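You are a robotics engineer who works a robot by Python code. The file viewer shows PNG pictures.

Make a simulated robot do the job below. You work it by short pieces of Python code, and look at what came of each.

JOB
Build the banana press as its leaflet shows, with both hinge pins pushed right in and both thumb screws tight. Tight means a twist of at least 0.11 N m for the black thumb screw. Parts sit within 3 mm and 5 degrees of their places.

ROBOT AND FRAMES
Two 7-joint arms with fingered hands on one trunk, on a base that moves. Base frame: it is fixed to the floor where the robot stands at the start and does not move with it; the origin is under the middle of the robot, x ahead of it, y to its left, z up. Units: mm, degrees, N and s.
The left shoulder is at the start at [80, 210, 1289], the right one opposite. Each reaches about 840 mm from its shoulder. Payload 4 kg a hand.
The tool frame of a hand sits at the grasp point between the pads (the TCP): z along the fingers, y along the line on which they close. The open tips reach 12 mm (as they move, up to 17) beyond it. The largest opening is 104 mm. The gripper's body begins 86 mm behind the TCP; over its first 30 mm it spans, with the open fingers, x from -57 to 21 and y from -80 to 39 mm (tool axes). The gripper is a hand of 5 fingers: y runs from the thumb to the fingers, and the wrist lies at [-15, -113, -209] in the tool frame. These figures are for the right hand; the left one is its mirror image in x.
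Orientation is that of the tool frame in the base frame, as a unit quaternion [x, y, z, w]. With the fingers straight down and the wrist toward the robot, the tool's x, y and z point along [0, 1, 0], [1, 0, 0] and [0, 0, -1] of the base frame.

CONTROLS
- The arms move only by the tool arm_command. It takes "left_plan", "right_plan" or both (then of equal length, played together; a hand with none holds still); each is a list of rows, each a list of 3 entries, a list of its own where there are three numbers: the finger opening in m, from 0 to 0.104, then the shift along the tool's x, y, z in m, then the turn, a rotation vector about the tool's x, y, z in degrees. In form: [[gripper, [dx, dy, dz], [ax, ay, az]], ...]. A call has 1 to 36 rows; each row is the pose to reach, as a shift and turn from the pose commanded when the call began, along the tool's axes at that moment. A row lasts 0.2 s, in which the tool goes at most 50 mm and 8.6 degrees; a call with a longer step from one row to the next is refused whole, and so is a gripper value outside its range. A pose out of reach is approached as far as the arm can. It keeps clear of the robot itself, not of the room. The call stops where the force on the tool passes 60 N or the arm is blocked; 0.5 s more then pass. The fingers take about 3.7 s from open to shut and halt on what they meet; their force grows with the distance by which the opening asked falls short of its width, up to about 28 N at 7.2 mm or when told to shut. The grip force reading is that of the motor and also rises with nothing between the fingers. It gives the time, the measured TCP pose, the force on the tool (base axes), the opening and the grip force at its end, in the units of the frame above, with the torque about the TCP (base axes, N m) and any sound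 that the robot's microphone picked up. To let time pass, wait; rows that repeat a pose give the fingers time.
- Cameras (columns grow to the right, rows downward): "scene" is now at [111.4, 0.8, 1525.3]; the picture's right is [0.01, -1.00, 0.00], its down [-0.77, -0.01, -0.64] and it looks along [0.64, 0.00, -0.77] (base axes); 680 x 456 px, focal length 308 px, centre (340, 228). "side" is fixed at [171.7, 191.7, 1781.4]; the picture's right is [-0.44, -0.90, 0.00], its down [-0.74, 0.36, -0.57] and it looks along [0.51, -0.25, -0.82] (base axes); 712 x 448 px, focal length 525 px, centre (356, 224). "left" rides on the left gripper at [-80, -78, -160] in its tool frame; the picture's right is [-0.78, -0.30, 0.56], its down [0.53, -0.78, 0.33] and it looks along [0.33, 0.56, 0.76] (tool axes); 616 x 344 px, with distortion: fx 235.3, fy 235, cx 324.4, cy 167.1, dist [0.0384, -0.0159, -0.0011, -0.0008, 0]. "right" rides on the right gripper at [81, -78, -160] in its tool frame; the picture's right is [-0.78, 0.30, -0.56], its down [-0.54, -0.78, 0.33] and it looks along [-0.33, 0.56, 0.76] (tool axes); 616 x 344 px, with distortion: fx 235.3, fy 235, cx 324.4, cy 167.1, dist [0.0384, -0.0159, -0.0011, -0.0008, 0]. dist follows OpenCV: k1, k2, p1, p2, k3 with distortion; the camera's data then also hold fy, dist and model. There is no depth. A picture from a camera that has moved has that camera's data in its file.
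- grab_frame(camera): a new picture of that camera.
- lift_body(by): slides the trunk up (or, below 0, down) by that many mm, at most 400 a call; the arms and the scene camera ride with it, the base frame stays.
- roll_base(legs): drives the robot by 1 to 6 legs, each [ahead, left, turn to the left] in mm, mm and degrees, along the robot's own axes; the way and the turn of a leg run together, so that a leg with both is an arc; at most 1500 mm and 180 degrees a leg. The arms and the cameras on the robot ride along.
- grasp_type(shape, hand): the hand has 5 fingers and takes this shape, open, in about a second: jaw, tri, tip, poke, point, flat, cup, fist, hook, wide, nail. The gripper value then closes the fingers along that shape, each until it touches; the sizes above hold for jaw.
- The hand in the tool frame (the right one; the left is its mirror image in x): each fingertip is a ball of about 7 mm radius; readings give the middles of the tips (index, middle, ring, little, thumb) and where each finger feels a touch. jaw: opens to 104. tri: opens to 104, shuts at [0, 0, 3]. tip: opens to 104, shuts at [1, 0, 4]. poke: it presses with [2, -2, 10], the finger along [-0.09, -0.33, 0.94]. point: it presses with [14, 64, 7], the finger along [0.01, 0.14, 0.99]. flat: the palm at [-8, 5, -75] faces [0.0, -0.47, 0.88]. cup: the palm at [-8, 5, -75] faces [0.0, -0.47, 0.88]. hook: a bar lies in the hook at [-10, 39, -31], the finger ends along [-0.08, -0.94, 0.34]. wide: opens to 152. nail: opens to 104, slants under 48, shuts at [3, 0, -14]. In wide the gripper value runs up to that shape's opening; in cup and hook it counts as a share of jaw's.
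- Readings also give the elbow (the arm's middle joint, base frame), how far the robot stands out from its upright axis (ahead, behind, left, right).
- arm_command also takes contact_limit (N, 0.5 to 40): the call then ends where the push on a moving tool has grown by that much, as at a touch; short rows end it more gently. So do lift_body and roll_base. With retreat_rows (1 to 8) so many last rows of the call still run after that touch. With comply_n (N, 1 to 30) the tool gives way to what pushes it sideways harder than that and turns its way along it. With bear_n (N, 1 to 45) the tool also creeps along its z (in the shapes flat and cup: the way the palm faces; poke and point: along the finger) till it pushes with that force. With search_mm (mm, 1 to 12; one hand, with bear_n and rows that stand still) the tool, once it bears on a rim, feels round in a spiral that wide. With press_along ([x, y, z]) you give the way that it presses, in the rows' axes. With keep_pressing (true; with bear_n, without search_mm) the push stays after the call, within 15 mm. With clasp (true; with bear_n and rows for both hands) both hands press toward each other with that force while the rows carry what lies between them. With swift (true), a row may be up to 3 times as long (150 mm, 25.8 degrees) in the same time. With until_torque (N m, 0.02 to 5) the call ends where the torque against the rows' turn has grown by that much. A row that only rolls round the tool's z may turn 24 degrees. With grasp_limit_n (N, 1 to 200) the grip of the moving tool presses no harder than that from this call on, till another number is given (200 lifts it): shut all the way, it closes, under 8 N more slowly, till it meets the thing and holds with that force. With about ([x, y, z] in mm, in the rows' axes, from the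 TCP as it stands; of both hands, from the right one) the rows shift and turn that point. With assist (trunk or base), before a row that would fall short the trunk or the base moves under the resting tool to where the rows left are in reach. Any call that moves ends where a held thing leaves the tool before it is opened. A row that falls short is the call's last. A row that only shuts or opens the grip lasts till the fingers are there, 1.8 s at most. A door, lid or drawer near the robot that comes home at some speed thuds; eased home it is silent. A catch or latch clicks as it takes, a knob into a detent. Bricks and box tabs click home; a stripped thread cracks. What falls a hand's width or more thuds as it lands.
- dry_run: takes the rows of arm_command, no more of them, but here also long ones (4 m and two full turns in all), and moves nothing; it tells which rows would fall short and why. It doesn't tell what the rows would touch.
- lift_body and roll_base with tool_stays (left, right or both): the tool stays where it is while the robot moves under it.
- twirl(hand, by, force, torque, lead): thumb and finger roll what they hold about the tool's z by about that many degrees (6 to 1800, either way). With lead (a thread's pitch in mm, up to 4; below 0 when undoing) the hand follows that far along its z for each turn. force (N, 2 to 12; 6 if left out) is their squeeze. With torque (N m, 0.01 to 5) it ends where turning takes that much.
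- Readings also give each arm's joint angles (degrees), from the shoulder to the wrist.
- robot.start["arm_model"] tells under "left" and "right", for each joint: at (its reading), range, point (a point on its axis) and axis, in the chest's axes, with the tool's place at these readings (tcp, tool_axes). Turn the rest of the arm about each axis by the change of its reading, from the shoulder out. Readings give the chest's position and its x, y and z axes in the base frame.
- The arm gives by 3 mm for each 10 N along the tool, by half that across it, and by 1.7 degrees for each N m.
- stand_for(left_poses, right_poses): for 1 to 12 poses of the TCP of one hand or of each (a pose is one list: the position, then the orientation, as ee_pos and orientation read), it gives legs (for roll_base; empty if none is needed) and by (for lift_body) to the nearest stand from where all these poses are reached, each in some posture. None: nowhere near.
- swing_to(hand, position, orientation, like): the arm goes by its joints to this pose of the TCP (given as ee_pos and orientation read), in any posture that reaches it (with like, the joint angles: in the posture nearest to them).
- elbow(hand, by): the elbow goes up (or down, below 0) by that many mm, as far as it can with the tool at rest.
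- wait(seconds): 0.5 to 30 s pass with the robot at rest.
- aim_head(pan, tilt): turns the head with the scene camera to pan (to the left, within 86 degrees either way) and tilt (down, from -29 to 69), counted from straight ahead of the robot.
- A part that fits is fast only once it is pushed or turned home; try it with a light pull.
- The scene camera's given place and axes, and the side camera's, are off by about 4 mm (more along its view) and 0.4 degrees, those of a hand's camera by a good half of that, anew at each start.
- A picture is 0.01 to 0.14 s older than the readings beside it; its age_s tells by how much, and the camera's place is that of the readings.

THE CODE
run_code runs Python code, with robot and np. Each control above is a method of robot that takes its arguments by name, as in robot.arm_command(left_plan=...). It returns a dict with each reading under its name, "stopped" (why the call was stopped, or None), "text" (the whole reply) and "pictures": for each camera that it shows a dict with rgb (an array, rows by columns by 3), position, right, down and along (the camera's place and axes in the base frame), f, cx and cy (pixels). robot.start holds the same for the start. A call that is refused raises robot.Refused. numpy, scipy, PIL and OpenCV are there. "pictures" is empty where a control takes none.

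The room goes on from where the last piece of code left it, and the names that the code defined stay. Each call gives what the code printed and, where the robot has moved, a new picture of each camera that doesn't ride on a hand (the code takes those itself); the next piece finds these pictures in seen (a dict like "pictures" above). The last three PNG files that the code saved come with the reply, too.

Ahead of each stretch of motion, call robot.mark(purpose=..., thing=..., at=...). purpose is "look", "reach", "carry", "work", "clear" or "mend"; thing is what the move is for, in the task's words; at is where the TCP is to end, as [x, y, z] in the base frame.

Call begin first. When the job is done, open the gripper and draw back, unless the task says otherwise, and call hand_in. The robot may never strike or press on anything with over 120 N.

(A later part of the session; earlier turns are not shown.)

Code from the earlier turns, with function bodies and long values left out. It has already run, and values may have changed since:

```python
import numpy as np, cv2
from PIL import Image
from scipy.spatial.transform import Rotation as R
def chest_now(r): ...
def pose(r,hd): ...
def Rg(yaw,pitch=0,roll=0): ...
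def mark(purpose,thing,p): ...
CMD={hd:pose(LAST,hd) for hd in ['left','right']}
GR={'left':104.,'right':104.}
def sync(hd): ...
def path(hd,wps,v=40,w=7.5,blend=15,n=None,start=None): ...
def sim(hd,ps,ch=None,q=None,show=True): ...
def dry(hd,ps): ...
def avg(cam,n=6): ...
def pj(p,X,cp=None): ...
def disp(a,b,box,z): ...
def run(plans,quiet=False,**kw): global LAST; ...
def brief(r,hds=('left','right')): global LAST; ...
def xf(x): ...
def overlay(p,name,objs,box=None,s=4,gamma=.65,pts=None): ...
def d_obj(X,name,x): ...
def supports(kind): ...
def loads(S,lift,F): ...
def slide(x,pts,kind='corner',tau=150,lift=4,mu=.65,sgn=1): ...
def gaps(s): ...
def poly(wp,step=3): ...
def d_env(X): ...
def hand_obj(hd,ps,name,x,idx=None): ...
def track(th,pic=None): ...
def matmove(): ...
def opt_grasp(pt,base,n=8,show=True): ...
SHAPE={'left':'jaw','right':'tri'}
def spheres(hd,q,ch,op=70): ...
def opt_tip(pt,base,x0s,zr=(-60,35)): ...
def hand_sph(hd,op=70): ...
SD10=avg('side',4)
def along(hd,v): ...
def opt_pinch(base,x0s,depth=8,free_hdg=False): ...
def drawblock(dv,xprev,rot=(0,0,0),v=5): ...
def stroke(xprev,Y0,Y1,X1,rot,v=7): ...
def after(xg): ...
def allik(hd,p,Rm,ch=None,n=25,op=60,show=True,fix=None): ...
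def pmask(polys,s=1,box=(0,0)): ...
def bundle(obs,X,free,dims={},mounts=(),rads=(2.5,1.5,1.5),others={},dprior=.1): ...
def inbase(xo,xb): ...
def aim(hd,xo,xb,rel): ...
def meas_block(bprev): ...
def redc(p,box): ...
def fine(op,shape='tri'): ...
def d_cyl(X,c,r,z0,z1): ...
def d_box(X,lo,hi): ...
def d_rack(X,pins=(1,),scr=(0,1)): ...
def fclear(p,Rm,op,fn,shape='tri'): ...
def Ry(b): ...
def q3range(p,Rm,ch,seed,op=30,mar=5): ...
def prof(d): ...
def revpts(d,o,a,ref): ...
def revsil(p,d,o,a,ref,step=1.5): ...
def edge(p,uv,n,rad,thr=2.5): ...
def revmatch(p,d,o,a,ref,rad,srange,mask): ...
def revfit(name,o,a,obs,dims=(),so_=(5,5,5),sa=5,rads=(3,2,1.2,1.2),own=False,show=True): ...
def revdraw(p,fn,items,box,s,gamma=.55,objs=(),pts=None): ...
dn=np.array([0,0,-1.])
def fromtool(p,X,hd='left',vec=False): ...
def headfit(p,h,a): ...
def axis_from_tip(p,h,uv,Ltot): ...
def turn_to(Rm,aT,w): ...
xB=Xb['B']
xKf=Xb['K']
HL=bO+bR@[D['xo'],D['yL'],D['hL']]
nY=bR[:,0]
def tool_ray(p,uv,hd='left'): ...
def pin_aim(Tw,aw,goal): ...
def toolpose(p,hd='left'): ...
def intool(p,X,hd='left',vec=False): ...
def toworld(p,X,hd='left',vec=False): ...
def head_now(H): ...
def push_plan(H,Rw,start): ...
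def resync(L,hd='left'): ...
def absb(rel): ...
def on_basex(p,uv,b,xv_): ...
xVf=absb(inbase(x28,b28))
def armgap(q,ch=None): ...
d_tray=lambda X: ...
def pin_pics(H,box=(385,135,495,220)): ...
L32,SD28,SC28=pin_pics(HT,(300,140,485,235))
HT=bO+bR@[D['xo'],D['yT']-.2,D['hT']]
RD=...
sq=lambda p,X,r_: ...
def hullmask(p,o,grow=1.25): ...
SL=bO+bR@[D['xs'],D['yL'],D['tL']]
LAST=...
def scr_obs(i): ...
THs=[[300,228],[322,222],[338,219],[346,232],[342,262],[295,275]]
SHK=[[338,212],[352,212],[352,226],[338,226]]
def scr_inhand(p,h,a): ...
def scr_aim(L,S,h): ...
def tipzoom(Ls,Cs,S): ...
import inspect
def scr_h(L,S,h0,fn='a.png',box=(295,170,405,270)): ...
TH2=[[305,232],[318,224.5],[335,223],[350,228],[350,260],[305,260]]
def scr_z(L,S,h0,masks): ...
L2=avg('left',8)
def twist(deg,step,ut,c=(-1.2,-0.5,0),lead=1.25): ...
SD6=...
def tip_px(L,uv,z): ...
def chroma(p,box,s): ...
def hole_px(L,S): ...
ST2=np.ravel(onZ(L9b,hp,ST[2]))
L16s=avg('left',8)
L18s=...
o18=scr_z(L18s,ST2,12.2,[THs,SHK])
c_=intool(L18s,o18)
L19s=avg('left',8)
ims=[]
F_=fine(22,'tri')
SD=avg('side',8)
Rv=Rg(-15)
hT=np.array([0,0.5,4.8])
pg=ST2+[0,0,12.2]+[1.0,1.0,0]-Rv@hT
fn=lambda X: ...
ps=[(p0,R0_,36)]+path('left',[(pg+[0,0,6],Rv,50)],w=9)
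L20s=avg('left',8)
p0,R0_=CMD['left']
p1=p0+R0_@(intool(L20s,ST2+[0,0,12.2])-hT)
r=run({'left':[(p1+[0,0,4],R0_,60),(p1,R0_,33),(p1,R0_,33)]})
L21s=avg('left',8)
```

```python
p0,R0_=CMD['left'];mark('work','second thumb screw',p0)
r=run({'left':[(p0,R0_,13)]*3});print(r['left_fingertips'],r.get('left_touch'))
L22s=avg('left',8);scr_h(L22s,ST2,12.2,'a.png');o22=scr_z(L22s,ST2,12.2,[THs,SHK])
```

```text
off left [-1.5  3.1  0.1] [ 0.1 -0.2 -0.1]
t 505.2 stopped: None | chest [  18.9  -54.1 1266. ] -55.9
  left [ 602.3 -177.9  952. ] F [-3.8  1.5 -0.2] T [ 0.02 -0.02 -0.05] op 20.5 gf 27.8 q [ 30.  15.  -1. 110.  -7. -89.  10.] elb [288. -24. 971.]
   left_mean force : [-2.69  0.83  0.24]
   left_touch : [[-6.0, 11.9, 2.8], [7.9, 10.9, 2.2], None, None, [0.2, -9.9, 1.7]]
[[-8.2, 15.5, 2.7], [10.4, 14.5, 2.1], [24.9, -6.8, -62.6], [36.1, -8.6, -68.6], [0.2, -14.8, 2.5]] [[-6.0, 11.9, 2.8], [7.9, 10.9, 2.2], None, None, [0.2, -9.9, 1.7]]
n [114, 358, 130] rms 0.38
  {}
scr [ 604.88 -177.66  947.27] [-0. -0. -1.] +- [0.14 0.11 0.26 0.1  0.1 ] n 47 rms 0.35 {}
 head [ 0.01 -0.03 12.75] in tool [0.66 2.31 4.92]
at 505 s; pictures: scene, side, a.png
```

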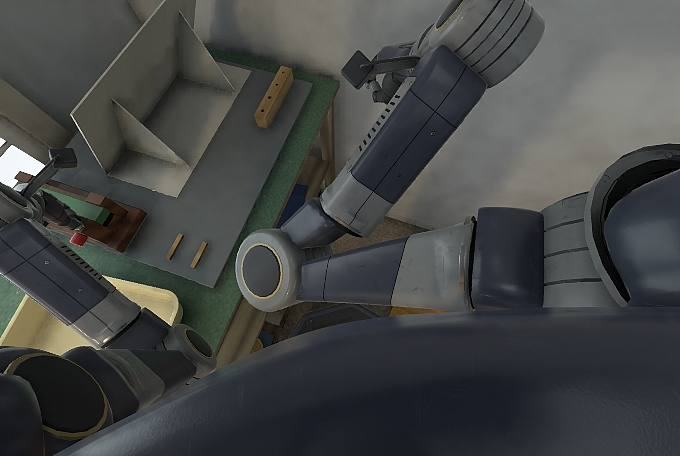

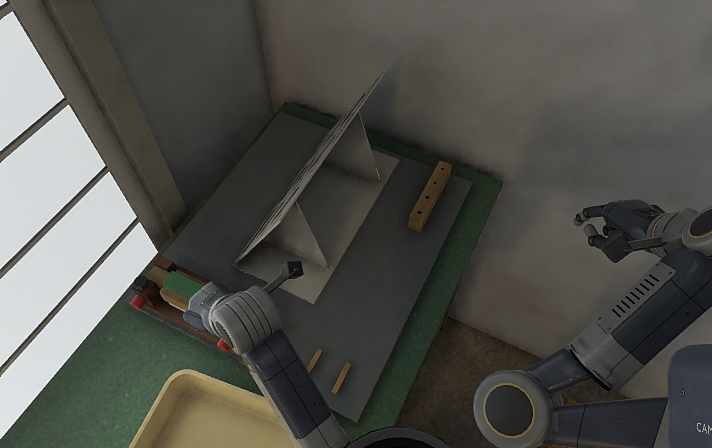

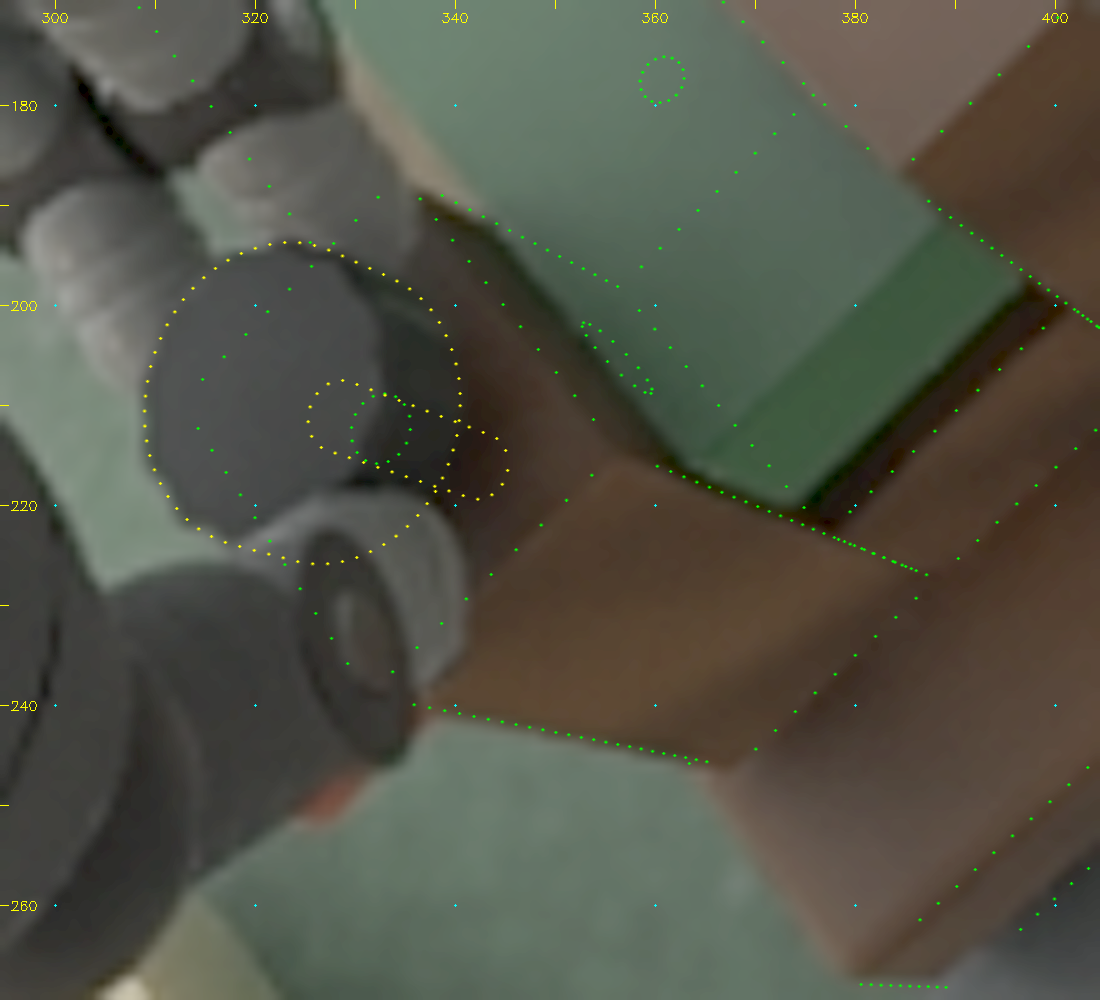

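```python
def twist2(deg,step,ut,c,sh=(0,0,0),lead=1.5):
    p0,R0_=CMD['left'];c=np.array(c,float);ps=[];Rs_=pose(LAST,'left')[1]
    for a in np.arange(step,deg+1e-6,step):
        Rm=R0_@R.from_rotvec([0,0,np.radians(a)]).as_matrix();ps.append((p0+R0_@(c+np.array(sh)*min(a/step/4,1))-Rm@c+R0_[:,2]*lead*a/360,Rm,GR['left']))
    r=run({'left':ps},until_torque=ut);Rm=pose(r,'left')[1]
    print('turned',np.degrees(R.from_matrix(Rs_.T@Rm).as_rotvec()).round(1),r['left_fingertips']);print(r['text'][-200:]);return r
r=twist2(36,1.0,0.2,(0.6,2.0,0),(0,-1.3,0))
L23s=avg('left',8);scr_h(L23s,ST2,12.2,'b.png');o23=scr_z(L23s,ST2,12.2,[THs,SHK])
ims=[]
for p in (L21s,L22s,L23s):
    overlay(p,'c.png',[],(300,187,345,232),14,gamma=.4);ims.append(np.array(Image.open('c.png')))
Image.fromarray(np.hstack(ims)).save('c.png')
```

```text
off left [ 0.1  3.3 -0.5] [ 0.1 -0.1 15.9]
t 511.7 stopped: stopped in row 23 (left hand): the torque grew by the amount asked; the commanded pose is now the measured one | chest [  19.4  -53.8 1266. ] -55.9
  left [ 602.9 -176.1  951.3] F [-2.8  3.  -0.8] T [0.02 0.03 0.18] op 19.5 gf 24.5 q [ 36.  16.   1. 109.   9. -89. -14.] elb [296. -26. 973.]
   left_touch : [[-5.9, 12.1, 4.2], [5.9, 12.2, 1.4], None, None, [-1.1, -10.7, 2.7]]
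   stopped in row 23 (left hand) : the torque grew by the amount asked; the commanded pose is now the measured one
turned [ 0.1  0.  20. ] [[-8.2, 15.5, 2.7], [9.8, 15.0, 1.4], [25.7, -4.2, -66.9], [36.9, -6.2, -69.9], [-1.3, -15.4, 1.1]]
 -0.0014], [0.317, 0.9484, -0.0008], [0.0016, 0.0003, 1.0]]
head pan, tilt: [-15.0, 68.6]
stopped in row 23 (left hand): the torque grew by the amount asked; the commanded pose is now the measured one
n [37, 301, 52] rms 0.327
  {}
scr [ 604.9  -177.86  946.6 ] [ 0. -0. -1.] +- [0.15 0.1  0.27 0.1  0.1 ] n 46 rms 0.48 {}
 head [ 0.04 -0.23 12.09] in tool [-0.16  2.17  5.33]
at 512 s; pictures: scene, side, b.png, c.png
```

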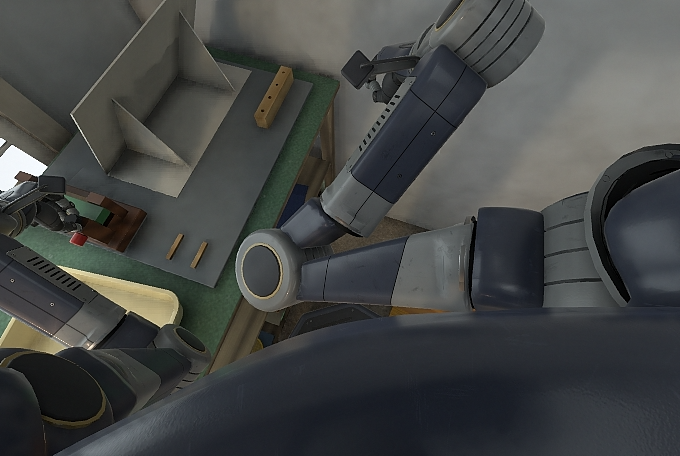

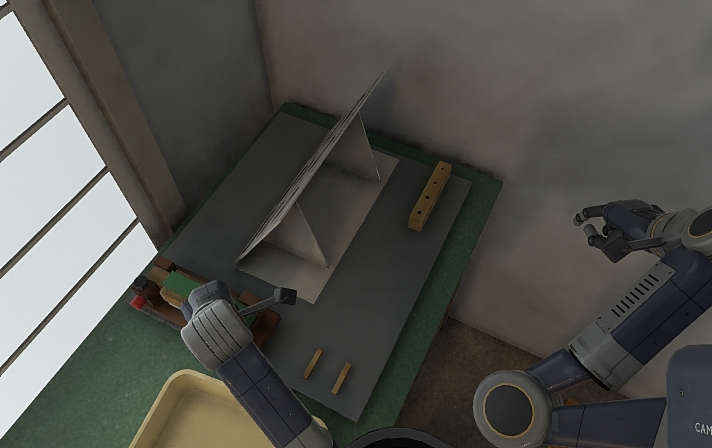

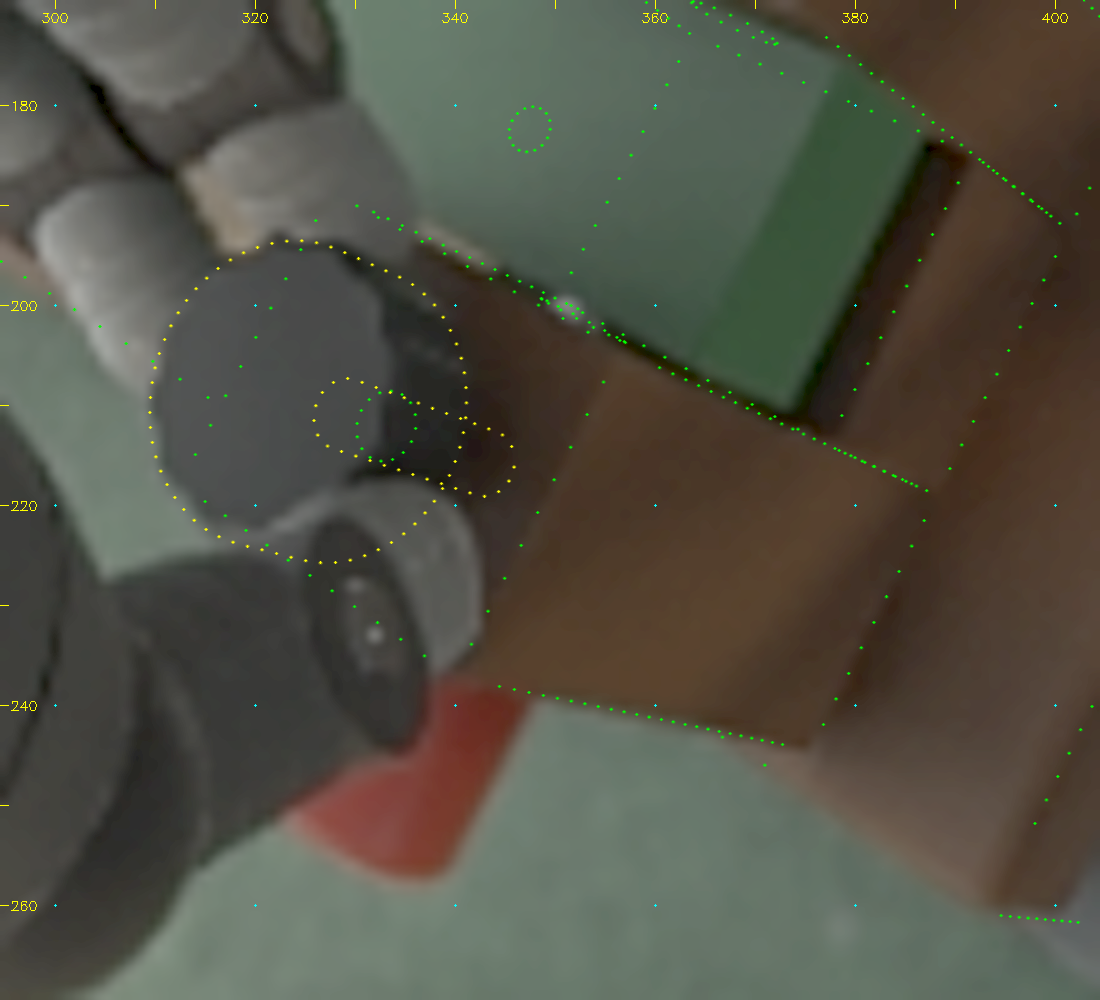

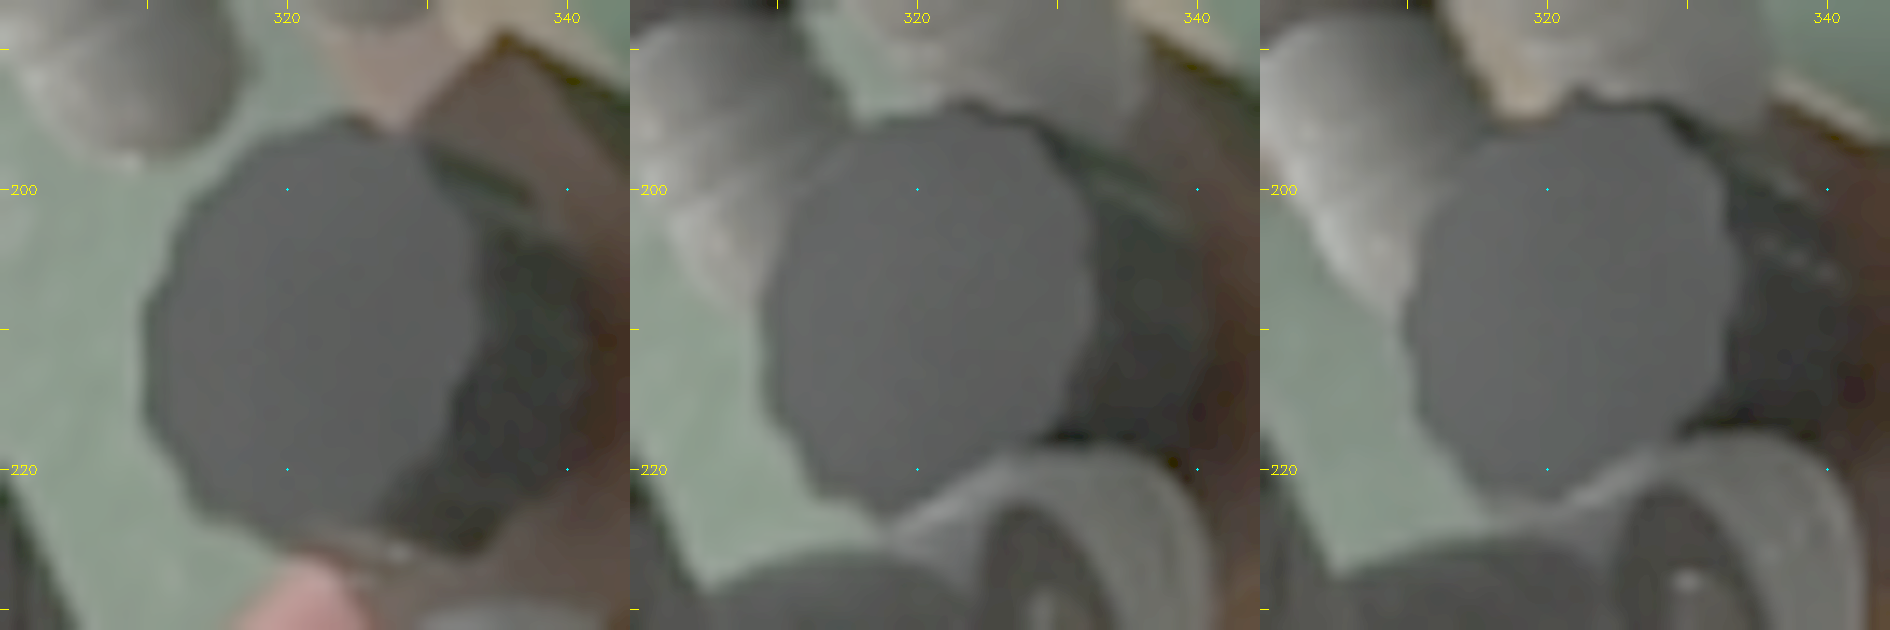

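```python
T=[]
for i in range(3):
    w=robot.wait(seconds=0.5);T.append(w['left_torque'])
print(np.array(T));brief(w,['left'])
```

```text
[[ 0.02  0.    0.24]
 [-0.02  0.04  0.22]
 [-0.01 -0.01  0.19]]
t 513.3 stopped: None | chest [  19.1  -53.5 1265.4] -55.9
  left [ 603.  -176.   951.2] F [-1.2  2.3 -0.4] T [-0.01 -0.    0.19] op 19.5 gf 24.5 q [ 36.  16.   1. 109.   9. -89. -14.] elb [296. -26. 973.]
   left_mean force : [-1.53  1.81  0.51]
   left_touch : [[-6.8, 12.3, 4.1], [6.0, 11.8, 1.9], None, None, [-1.2, -9.8, 2.4]]
at 513 s; pictures: scene, side
```

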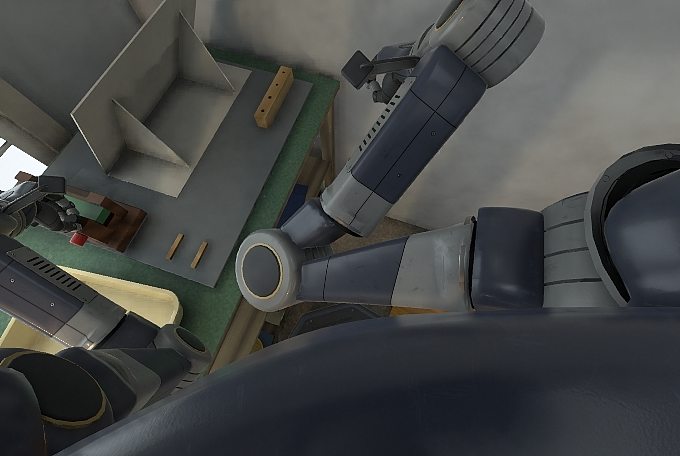

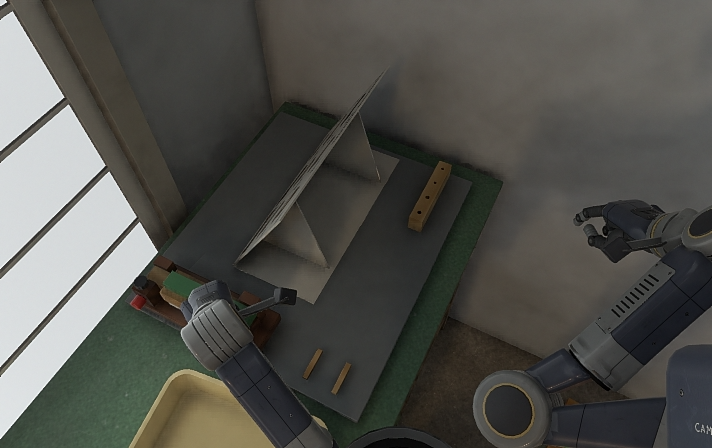

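```python
sync('left');p0,R0_=CMD['left'];g0=GR['left'];GR['left']=42
ps=[(p0,R0_,40)]+path('left',[(p0+[0,0,35],R0_,55),([520,-50,1050],Rg(-25),80)],v=35,blend=15);GR['left']=g0
Q,c,e=sim('left',ps);d=dry('left',ps);print(min((d_tray(spheres('left',q,chest_now(LAST),70)[0])-spheres('left',q,chest_now(LAST),70)[1]).min() for q in Q))
if 'every row' in d['text'] and c.min()>40:
    mark('clear','second thumb screw',ps[-1][0])
    r=run({'left':ps})
    LF=avg('left',10);SDF=avg('side',10);CF=avg('scene',10)
    for p,fn_ in ((LF,'a.png'),(SDF,'b.png')):
        im=(np.clip(p['rgb']/255.,0,1)**.65*255).astype(np.uint8);Image.fromarray(im).resize((im.shape[1]*2,im.shape[0]*2),Image.LANCZOS).save(fn_)
```

```text
sim rows 8 err 2.1 clear(stand,wall,rwall,bench) [ 93. 252. 581.  82.] q end [  95.   25.  -39.  136.   32. -114.    1.]
dry: every row is in reach
left fingertips at the last pose, as now bent (base frame): [[462.0, 272.0, 1047.0], [457.0, 290.0, 1048.0], [435.0, 301.0, 1116.0], [431.0, 313.0, 1120.0], [430.0, 274.0, 1048.0]]
39.95036106769133
  off left [ 2.8  0.8 -0.5] [ 0.  -0.1 -0.6]
t 516.6 stopped: None | chest [  19.1  -53.  1265.7] -55.9
  left [ 522.8  -49.2 1049.5] F [ 0.6  0.  -0.3] T [-0.01  0.02 -0.01] op 81.2 gf 0.1 q [  93.   24.  -36.  136.   32. -115.   -1.] elb [317.  72. 988.]
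at 517 s; pictures: scene, side, a.png, b.png
```

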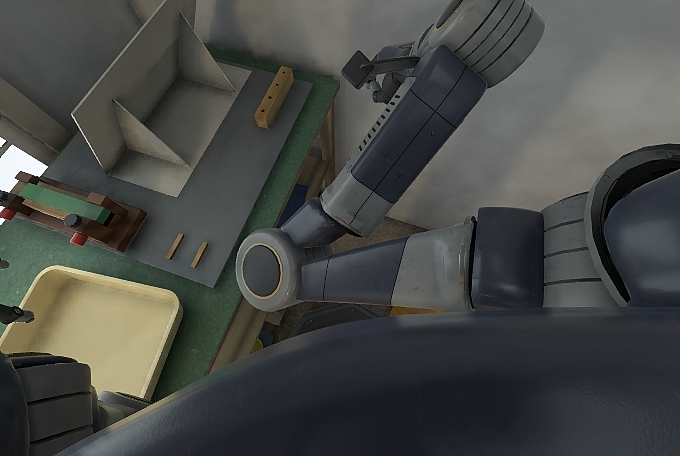

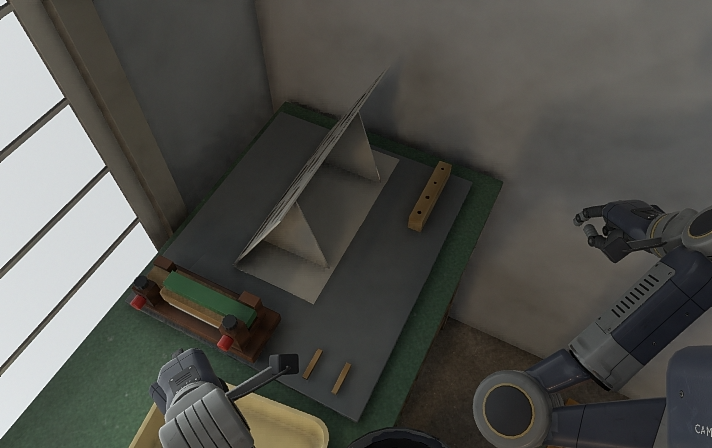

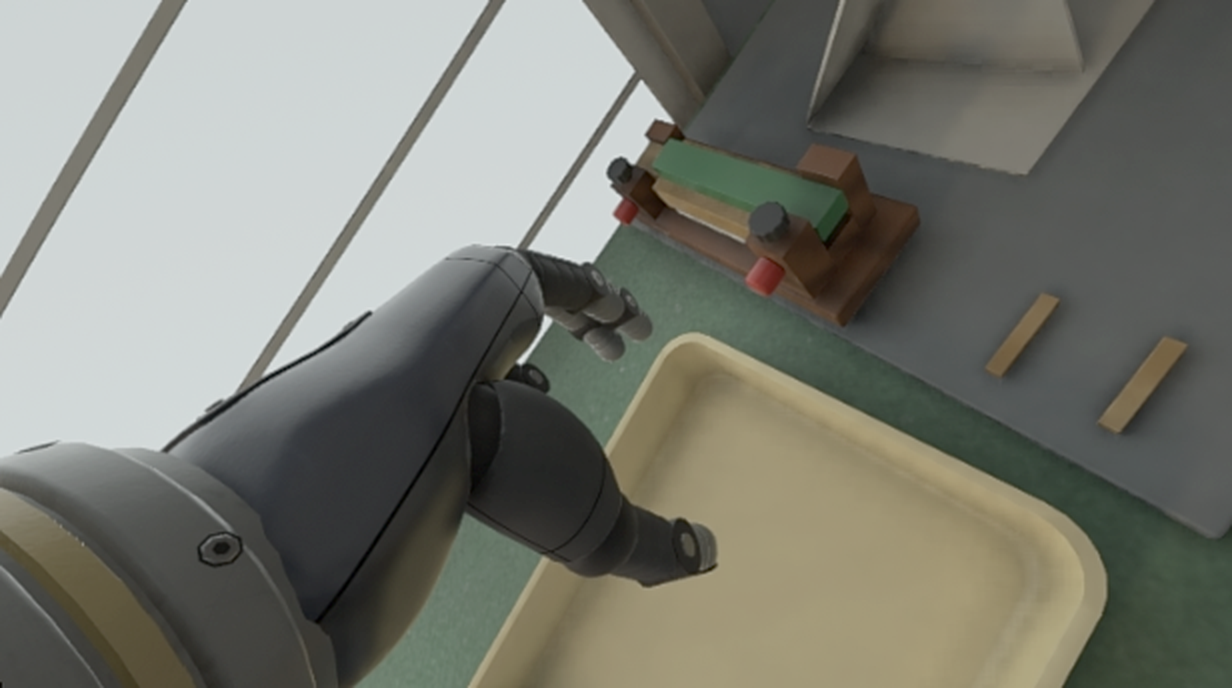

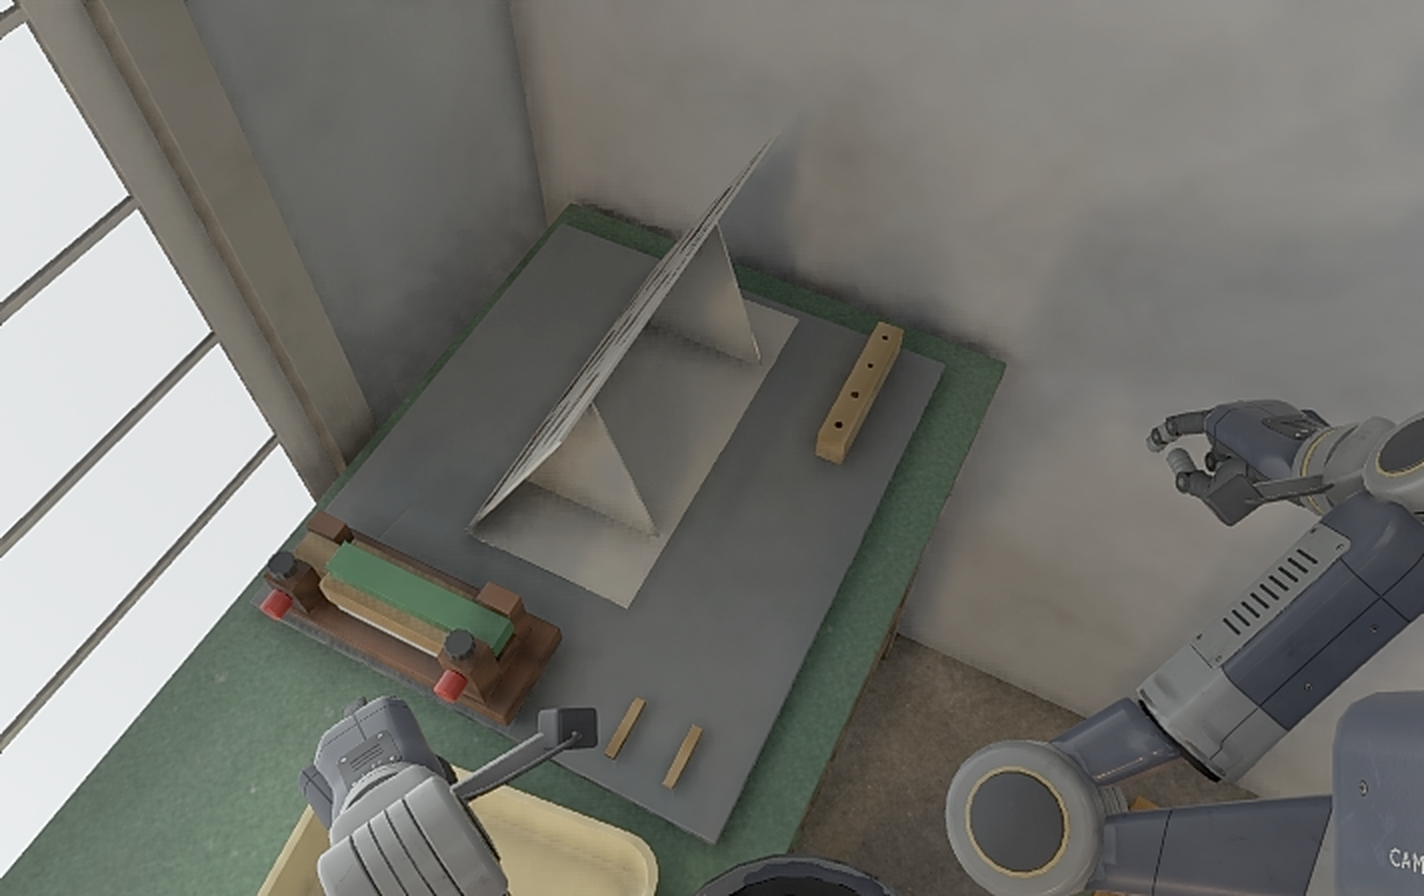

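```python
Xf={'K':np.array(xKf,float),'B':xB,'V':np.array(xVf,float)}
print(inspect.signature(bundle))
obs=[(p,n,k) for p in (LF,SDF,CF) for n,k in (('block','K'),('base','B'),('lever','V'))]
bundle(obs,Xf,{},rads=(3,1.5,1.2))
for S in (SL,ST2):
    o,a=revfit('scr',S+[0,0,12.2],dn,[(p,(0,0),[]) for p in (LF,SDF,CF)],so_=(.3,.3,4),sa=1);print(' head over post',(o-S).round(1))
for H in (HL,HT):
    o,a=revfit('pin',H+nY*11*np.sign(nY[1]),-nY*np.sign(nY[1]),[(p,(0,0),[]) for p in (LF,SDF,CF)],so_=(.5,4,.5),sa=1);print(' pin head gap',round(float((o-H)[1]-RD['pin']['H']),1))
print('leaflet',disp(SD10,SDF,(350,100,385,190),900)[3],'base',disp(SD28,SDF,(240,290,285,345),900)[3])
overlay(LF,'a.png',[],(295,50,470,175),8,gamma=.55)
overlay(LF,'b.png',[('base',xB),('block',xKf),('lever',xVf)],(295,50,470,175),8,gamma=.55)
s0=robot.start['pictures']['side']['rgb']
im=np.vstack([s0,SDF['rgb']]);Image.fromarray((np.clip(im/255.,0,1)**.65*255).astype(np.uint8)).resize((1068,1344),Image.LANCZOS).save('c.png')
```

```text
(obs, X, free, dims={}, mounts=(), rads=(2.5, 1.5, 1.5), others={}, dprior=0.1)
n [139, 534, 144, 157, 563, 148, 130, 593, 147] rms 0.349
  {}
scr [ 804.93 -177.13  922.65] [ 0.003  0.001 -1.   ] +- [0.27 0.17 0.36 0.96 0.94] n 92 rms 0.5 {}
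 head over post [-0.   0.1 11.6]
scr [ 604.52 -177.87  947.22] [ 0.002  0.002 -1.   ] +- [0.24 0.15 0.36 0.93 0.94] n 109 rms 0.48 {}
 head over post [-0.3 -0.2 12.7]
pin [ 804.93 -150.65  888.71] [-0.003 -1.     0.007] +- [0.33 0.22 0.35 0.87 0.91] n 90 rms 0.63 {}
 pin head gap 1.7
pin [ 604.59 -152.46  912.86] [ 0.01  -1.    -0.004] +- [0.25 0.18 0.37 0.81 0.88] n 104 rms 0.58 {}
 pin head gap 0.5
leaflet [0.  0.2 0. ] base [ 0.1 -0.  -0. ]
at 517 s; pictures: a.png, b.png, c.png
```

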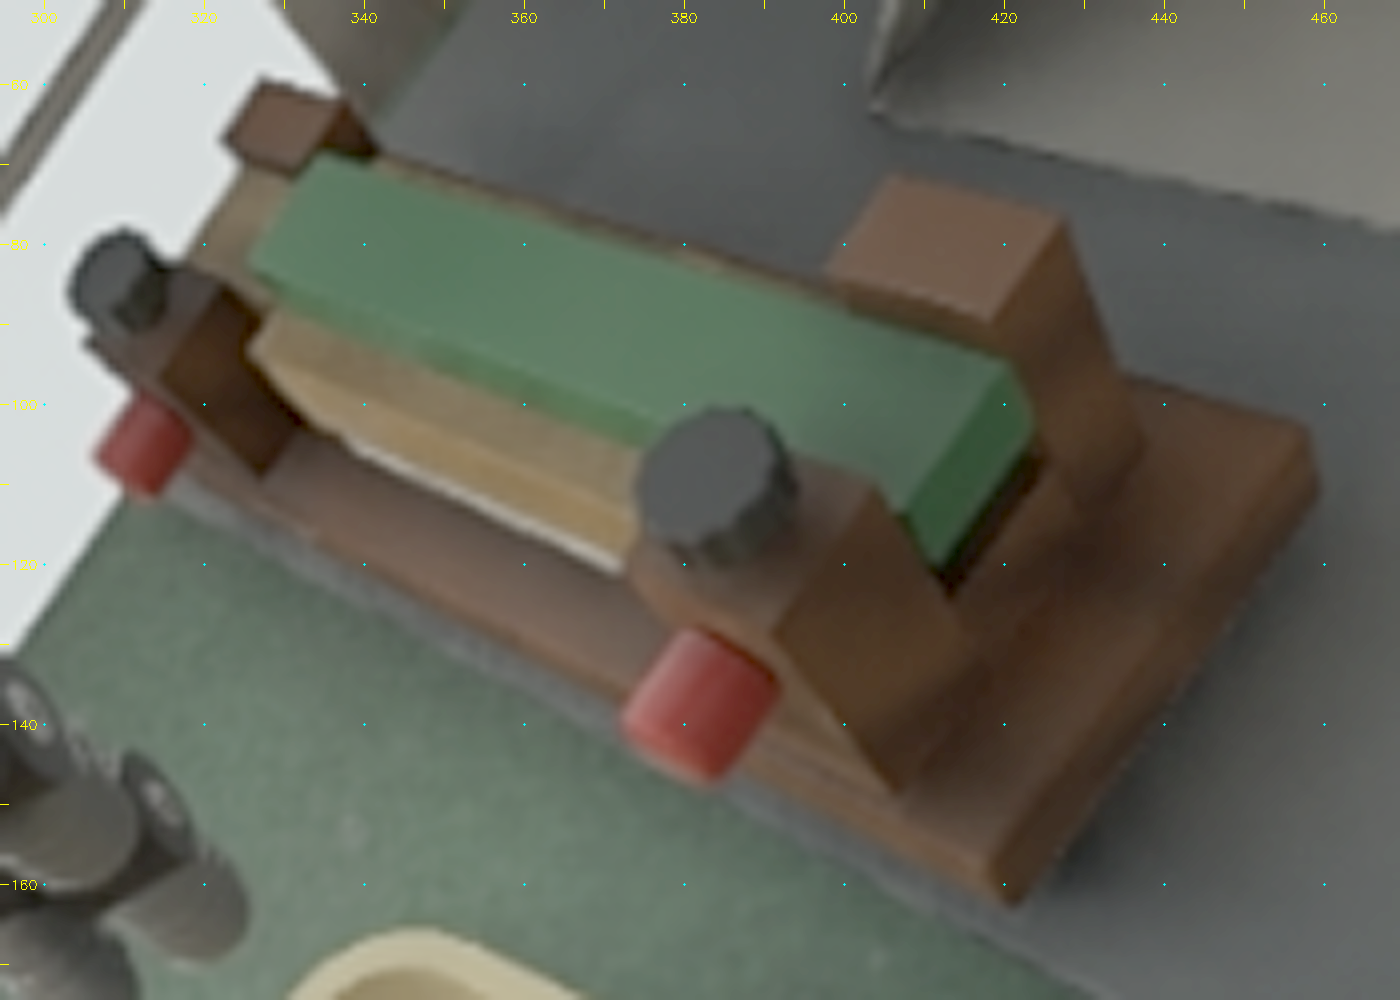

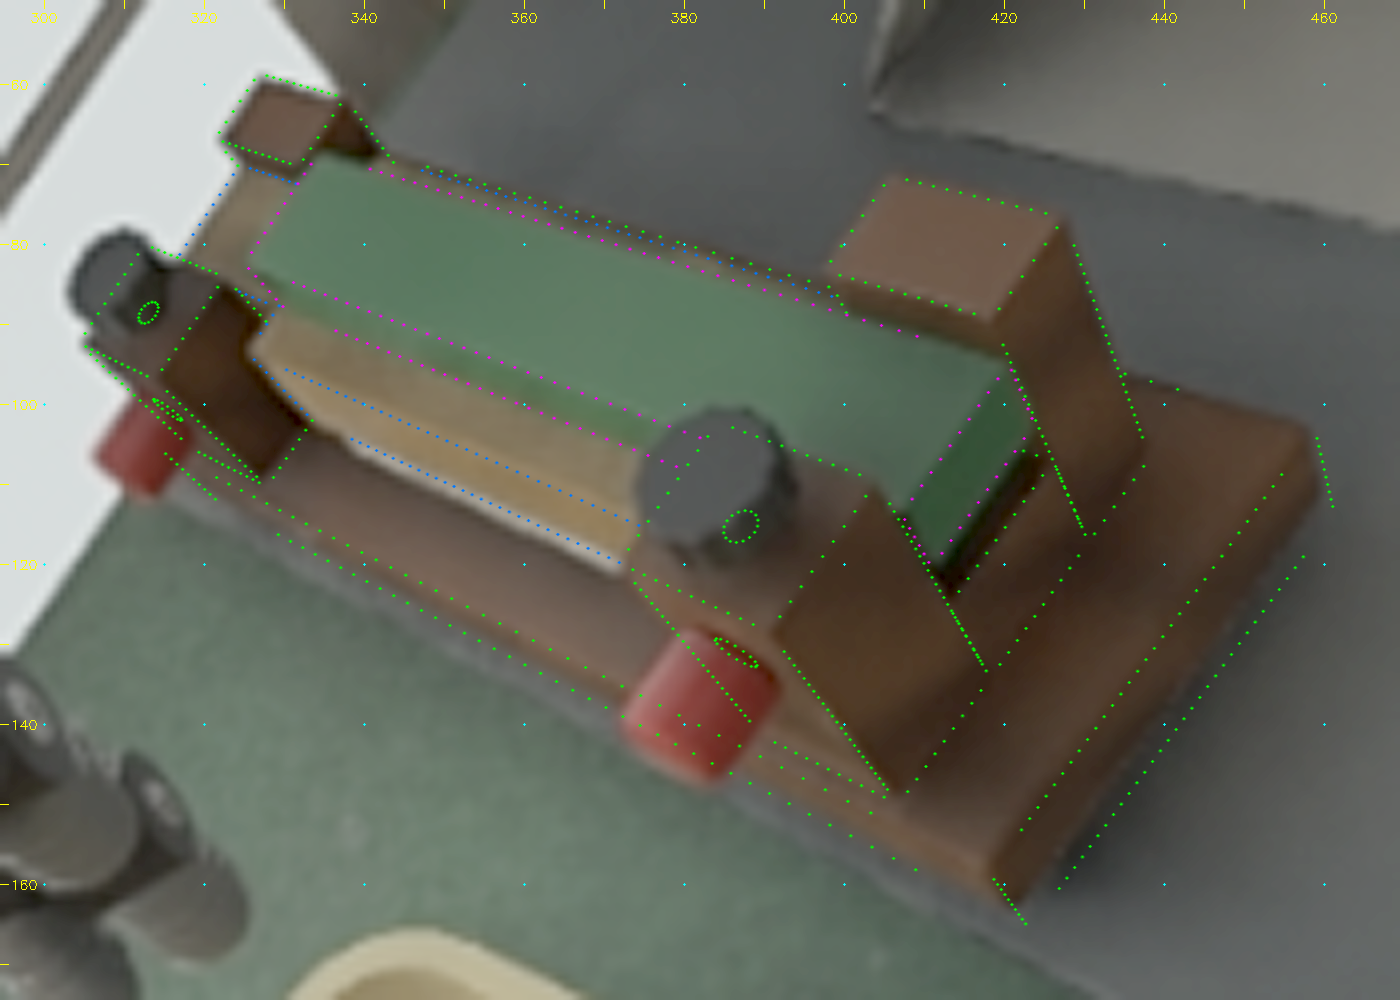

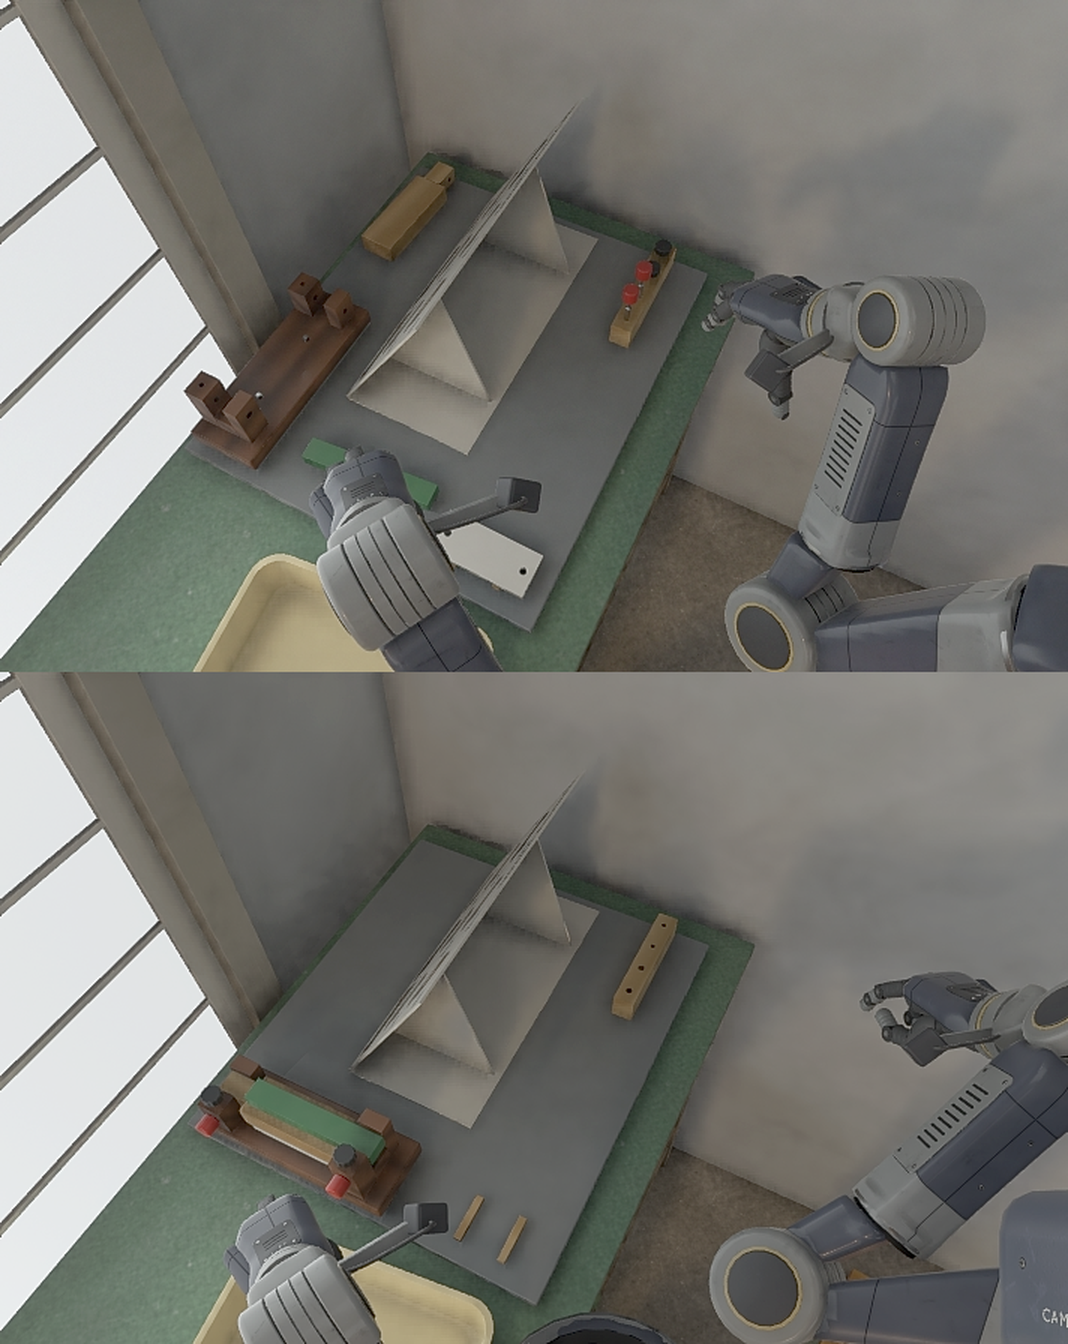

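```python
ims=[]
for H,p in ((HL,L2),(HT,L23s)):
    ny=nY*np.sign(nY[1])
    o,a=revfit('pin',H+ny*11,-ny,[(p,(0,0),[])],so_=(.3,4,.3),sa=.5);print(' pin head gap',round(float((o-H)[1]-RD['pin']['H']),1))
    u,v=pj(p,o)[0];revdraw(p,'a.png',[('pin',H+ny*RD['pin']['H'],-ny)],(int(u)-25,int(v)-28,int(u)+25,int(v)+22),14,gamma=.5,objs=[('base',xB)]);ims.append(np.array(Image.open('a.png')))
Image.fromarray(np.hstack(ims)).save('a.png')
```

```text
pin [ 805.01 -151.85  889.25] [ 0.009 -1.    -0.006] +- [0.17 0.12 0.27 0.45 0.47] n 62 rms 0.64 {}
 pin head gap 0.5
pin [ 604.1  -152.37  912.52] [ 0.003 -1.    -0.   ] +- [0.18 0.16 0.27 0.47 0.49] n 61 rms 0.48 {}
 pin head gap 0.6
at 517 s; pictures: a.png
```

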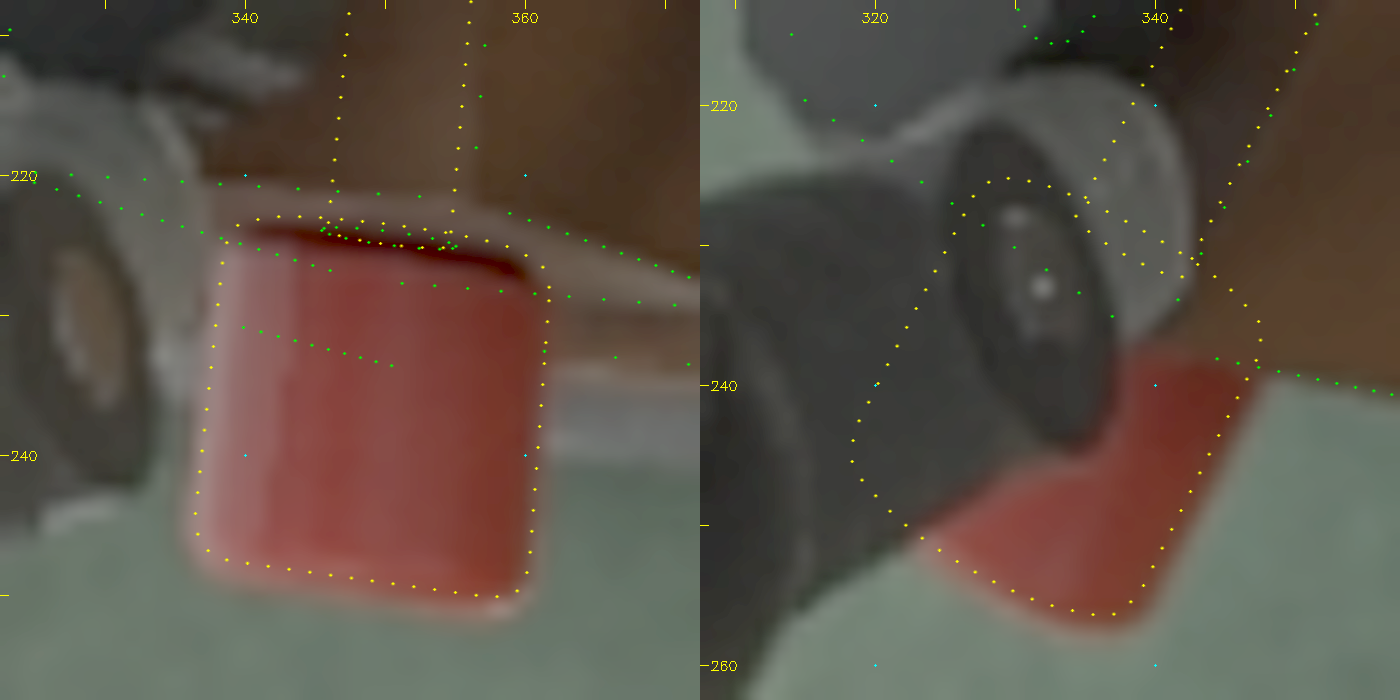

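Request:
hand_in()

```text
Handed in.
```

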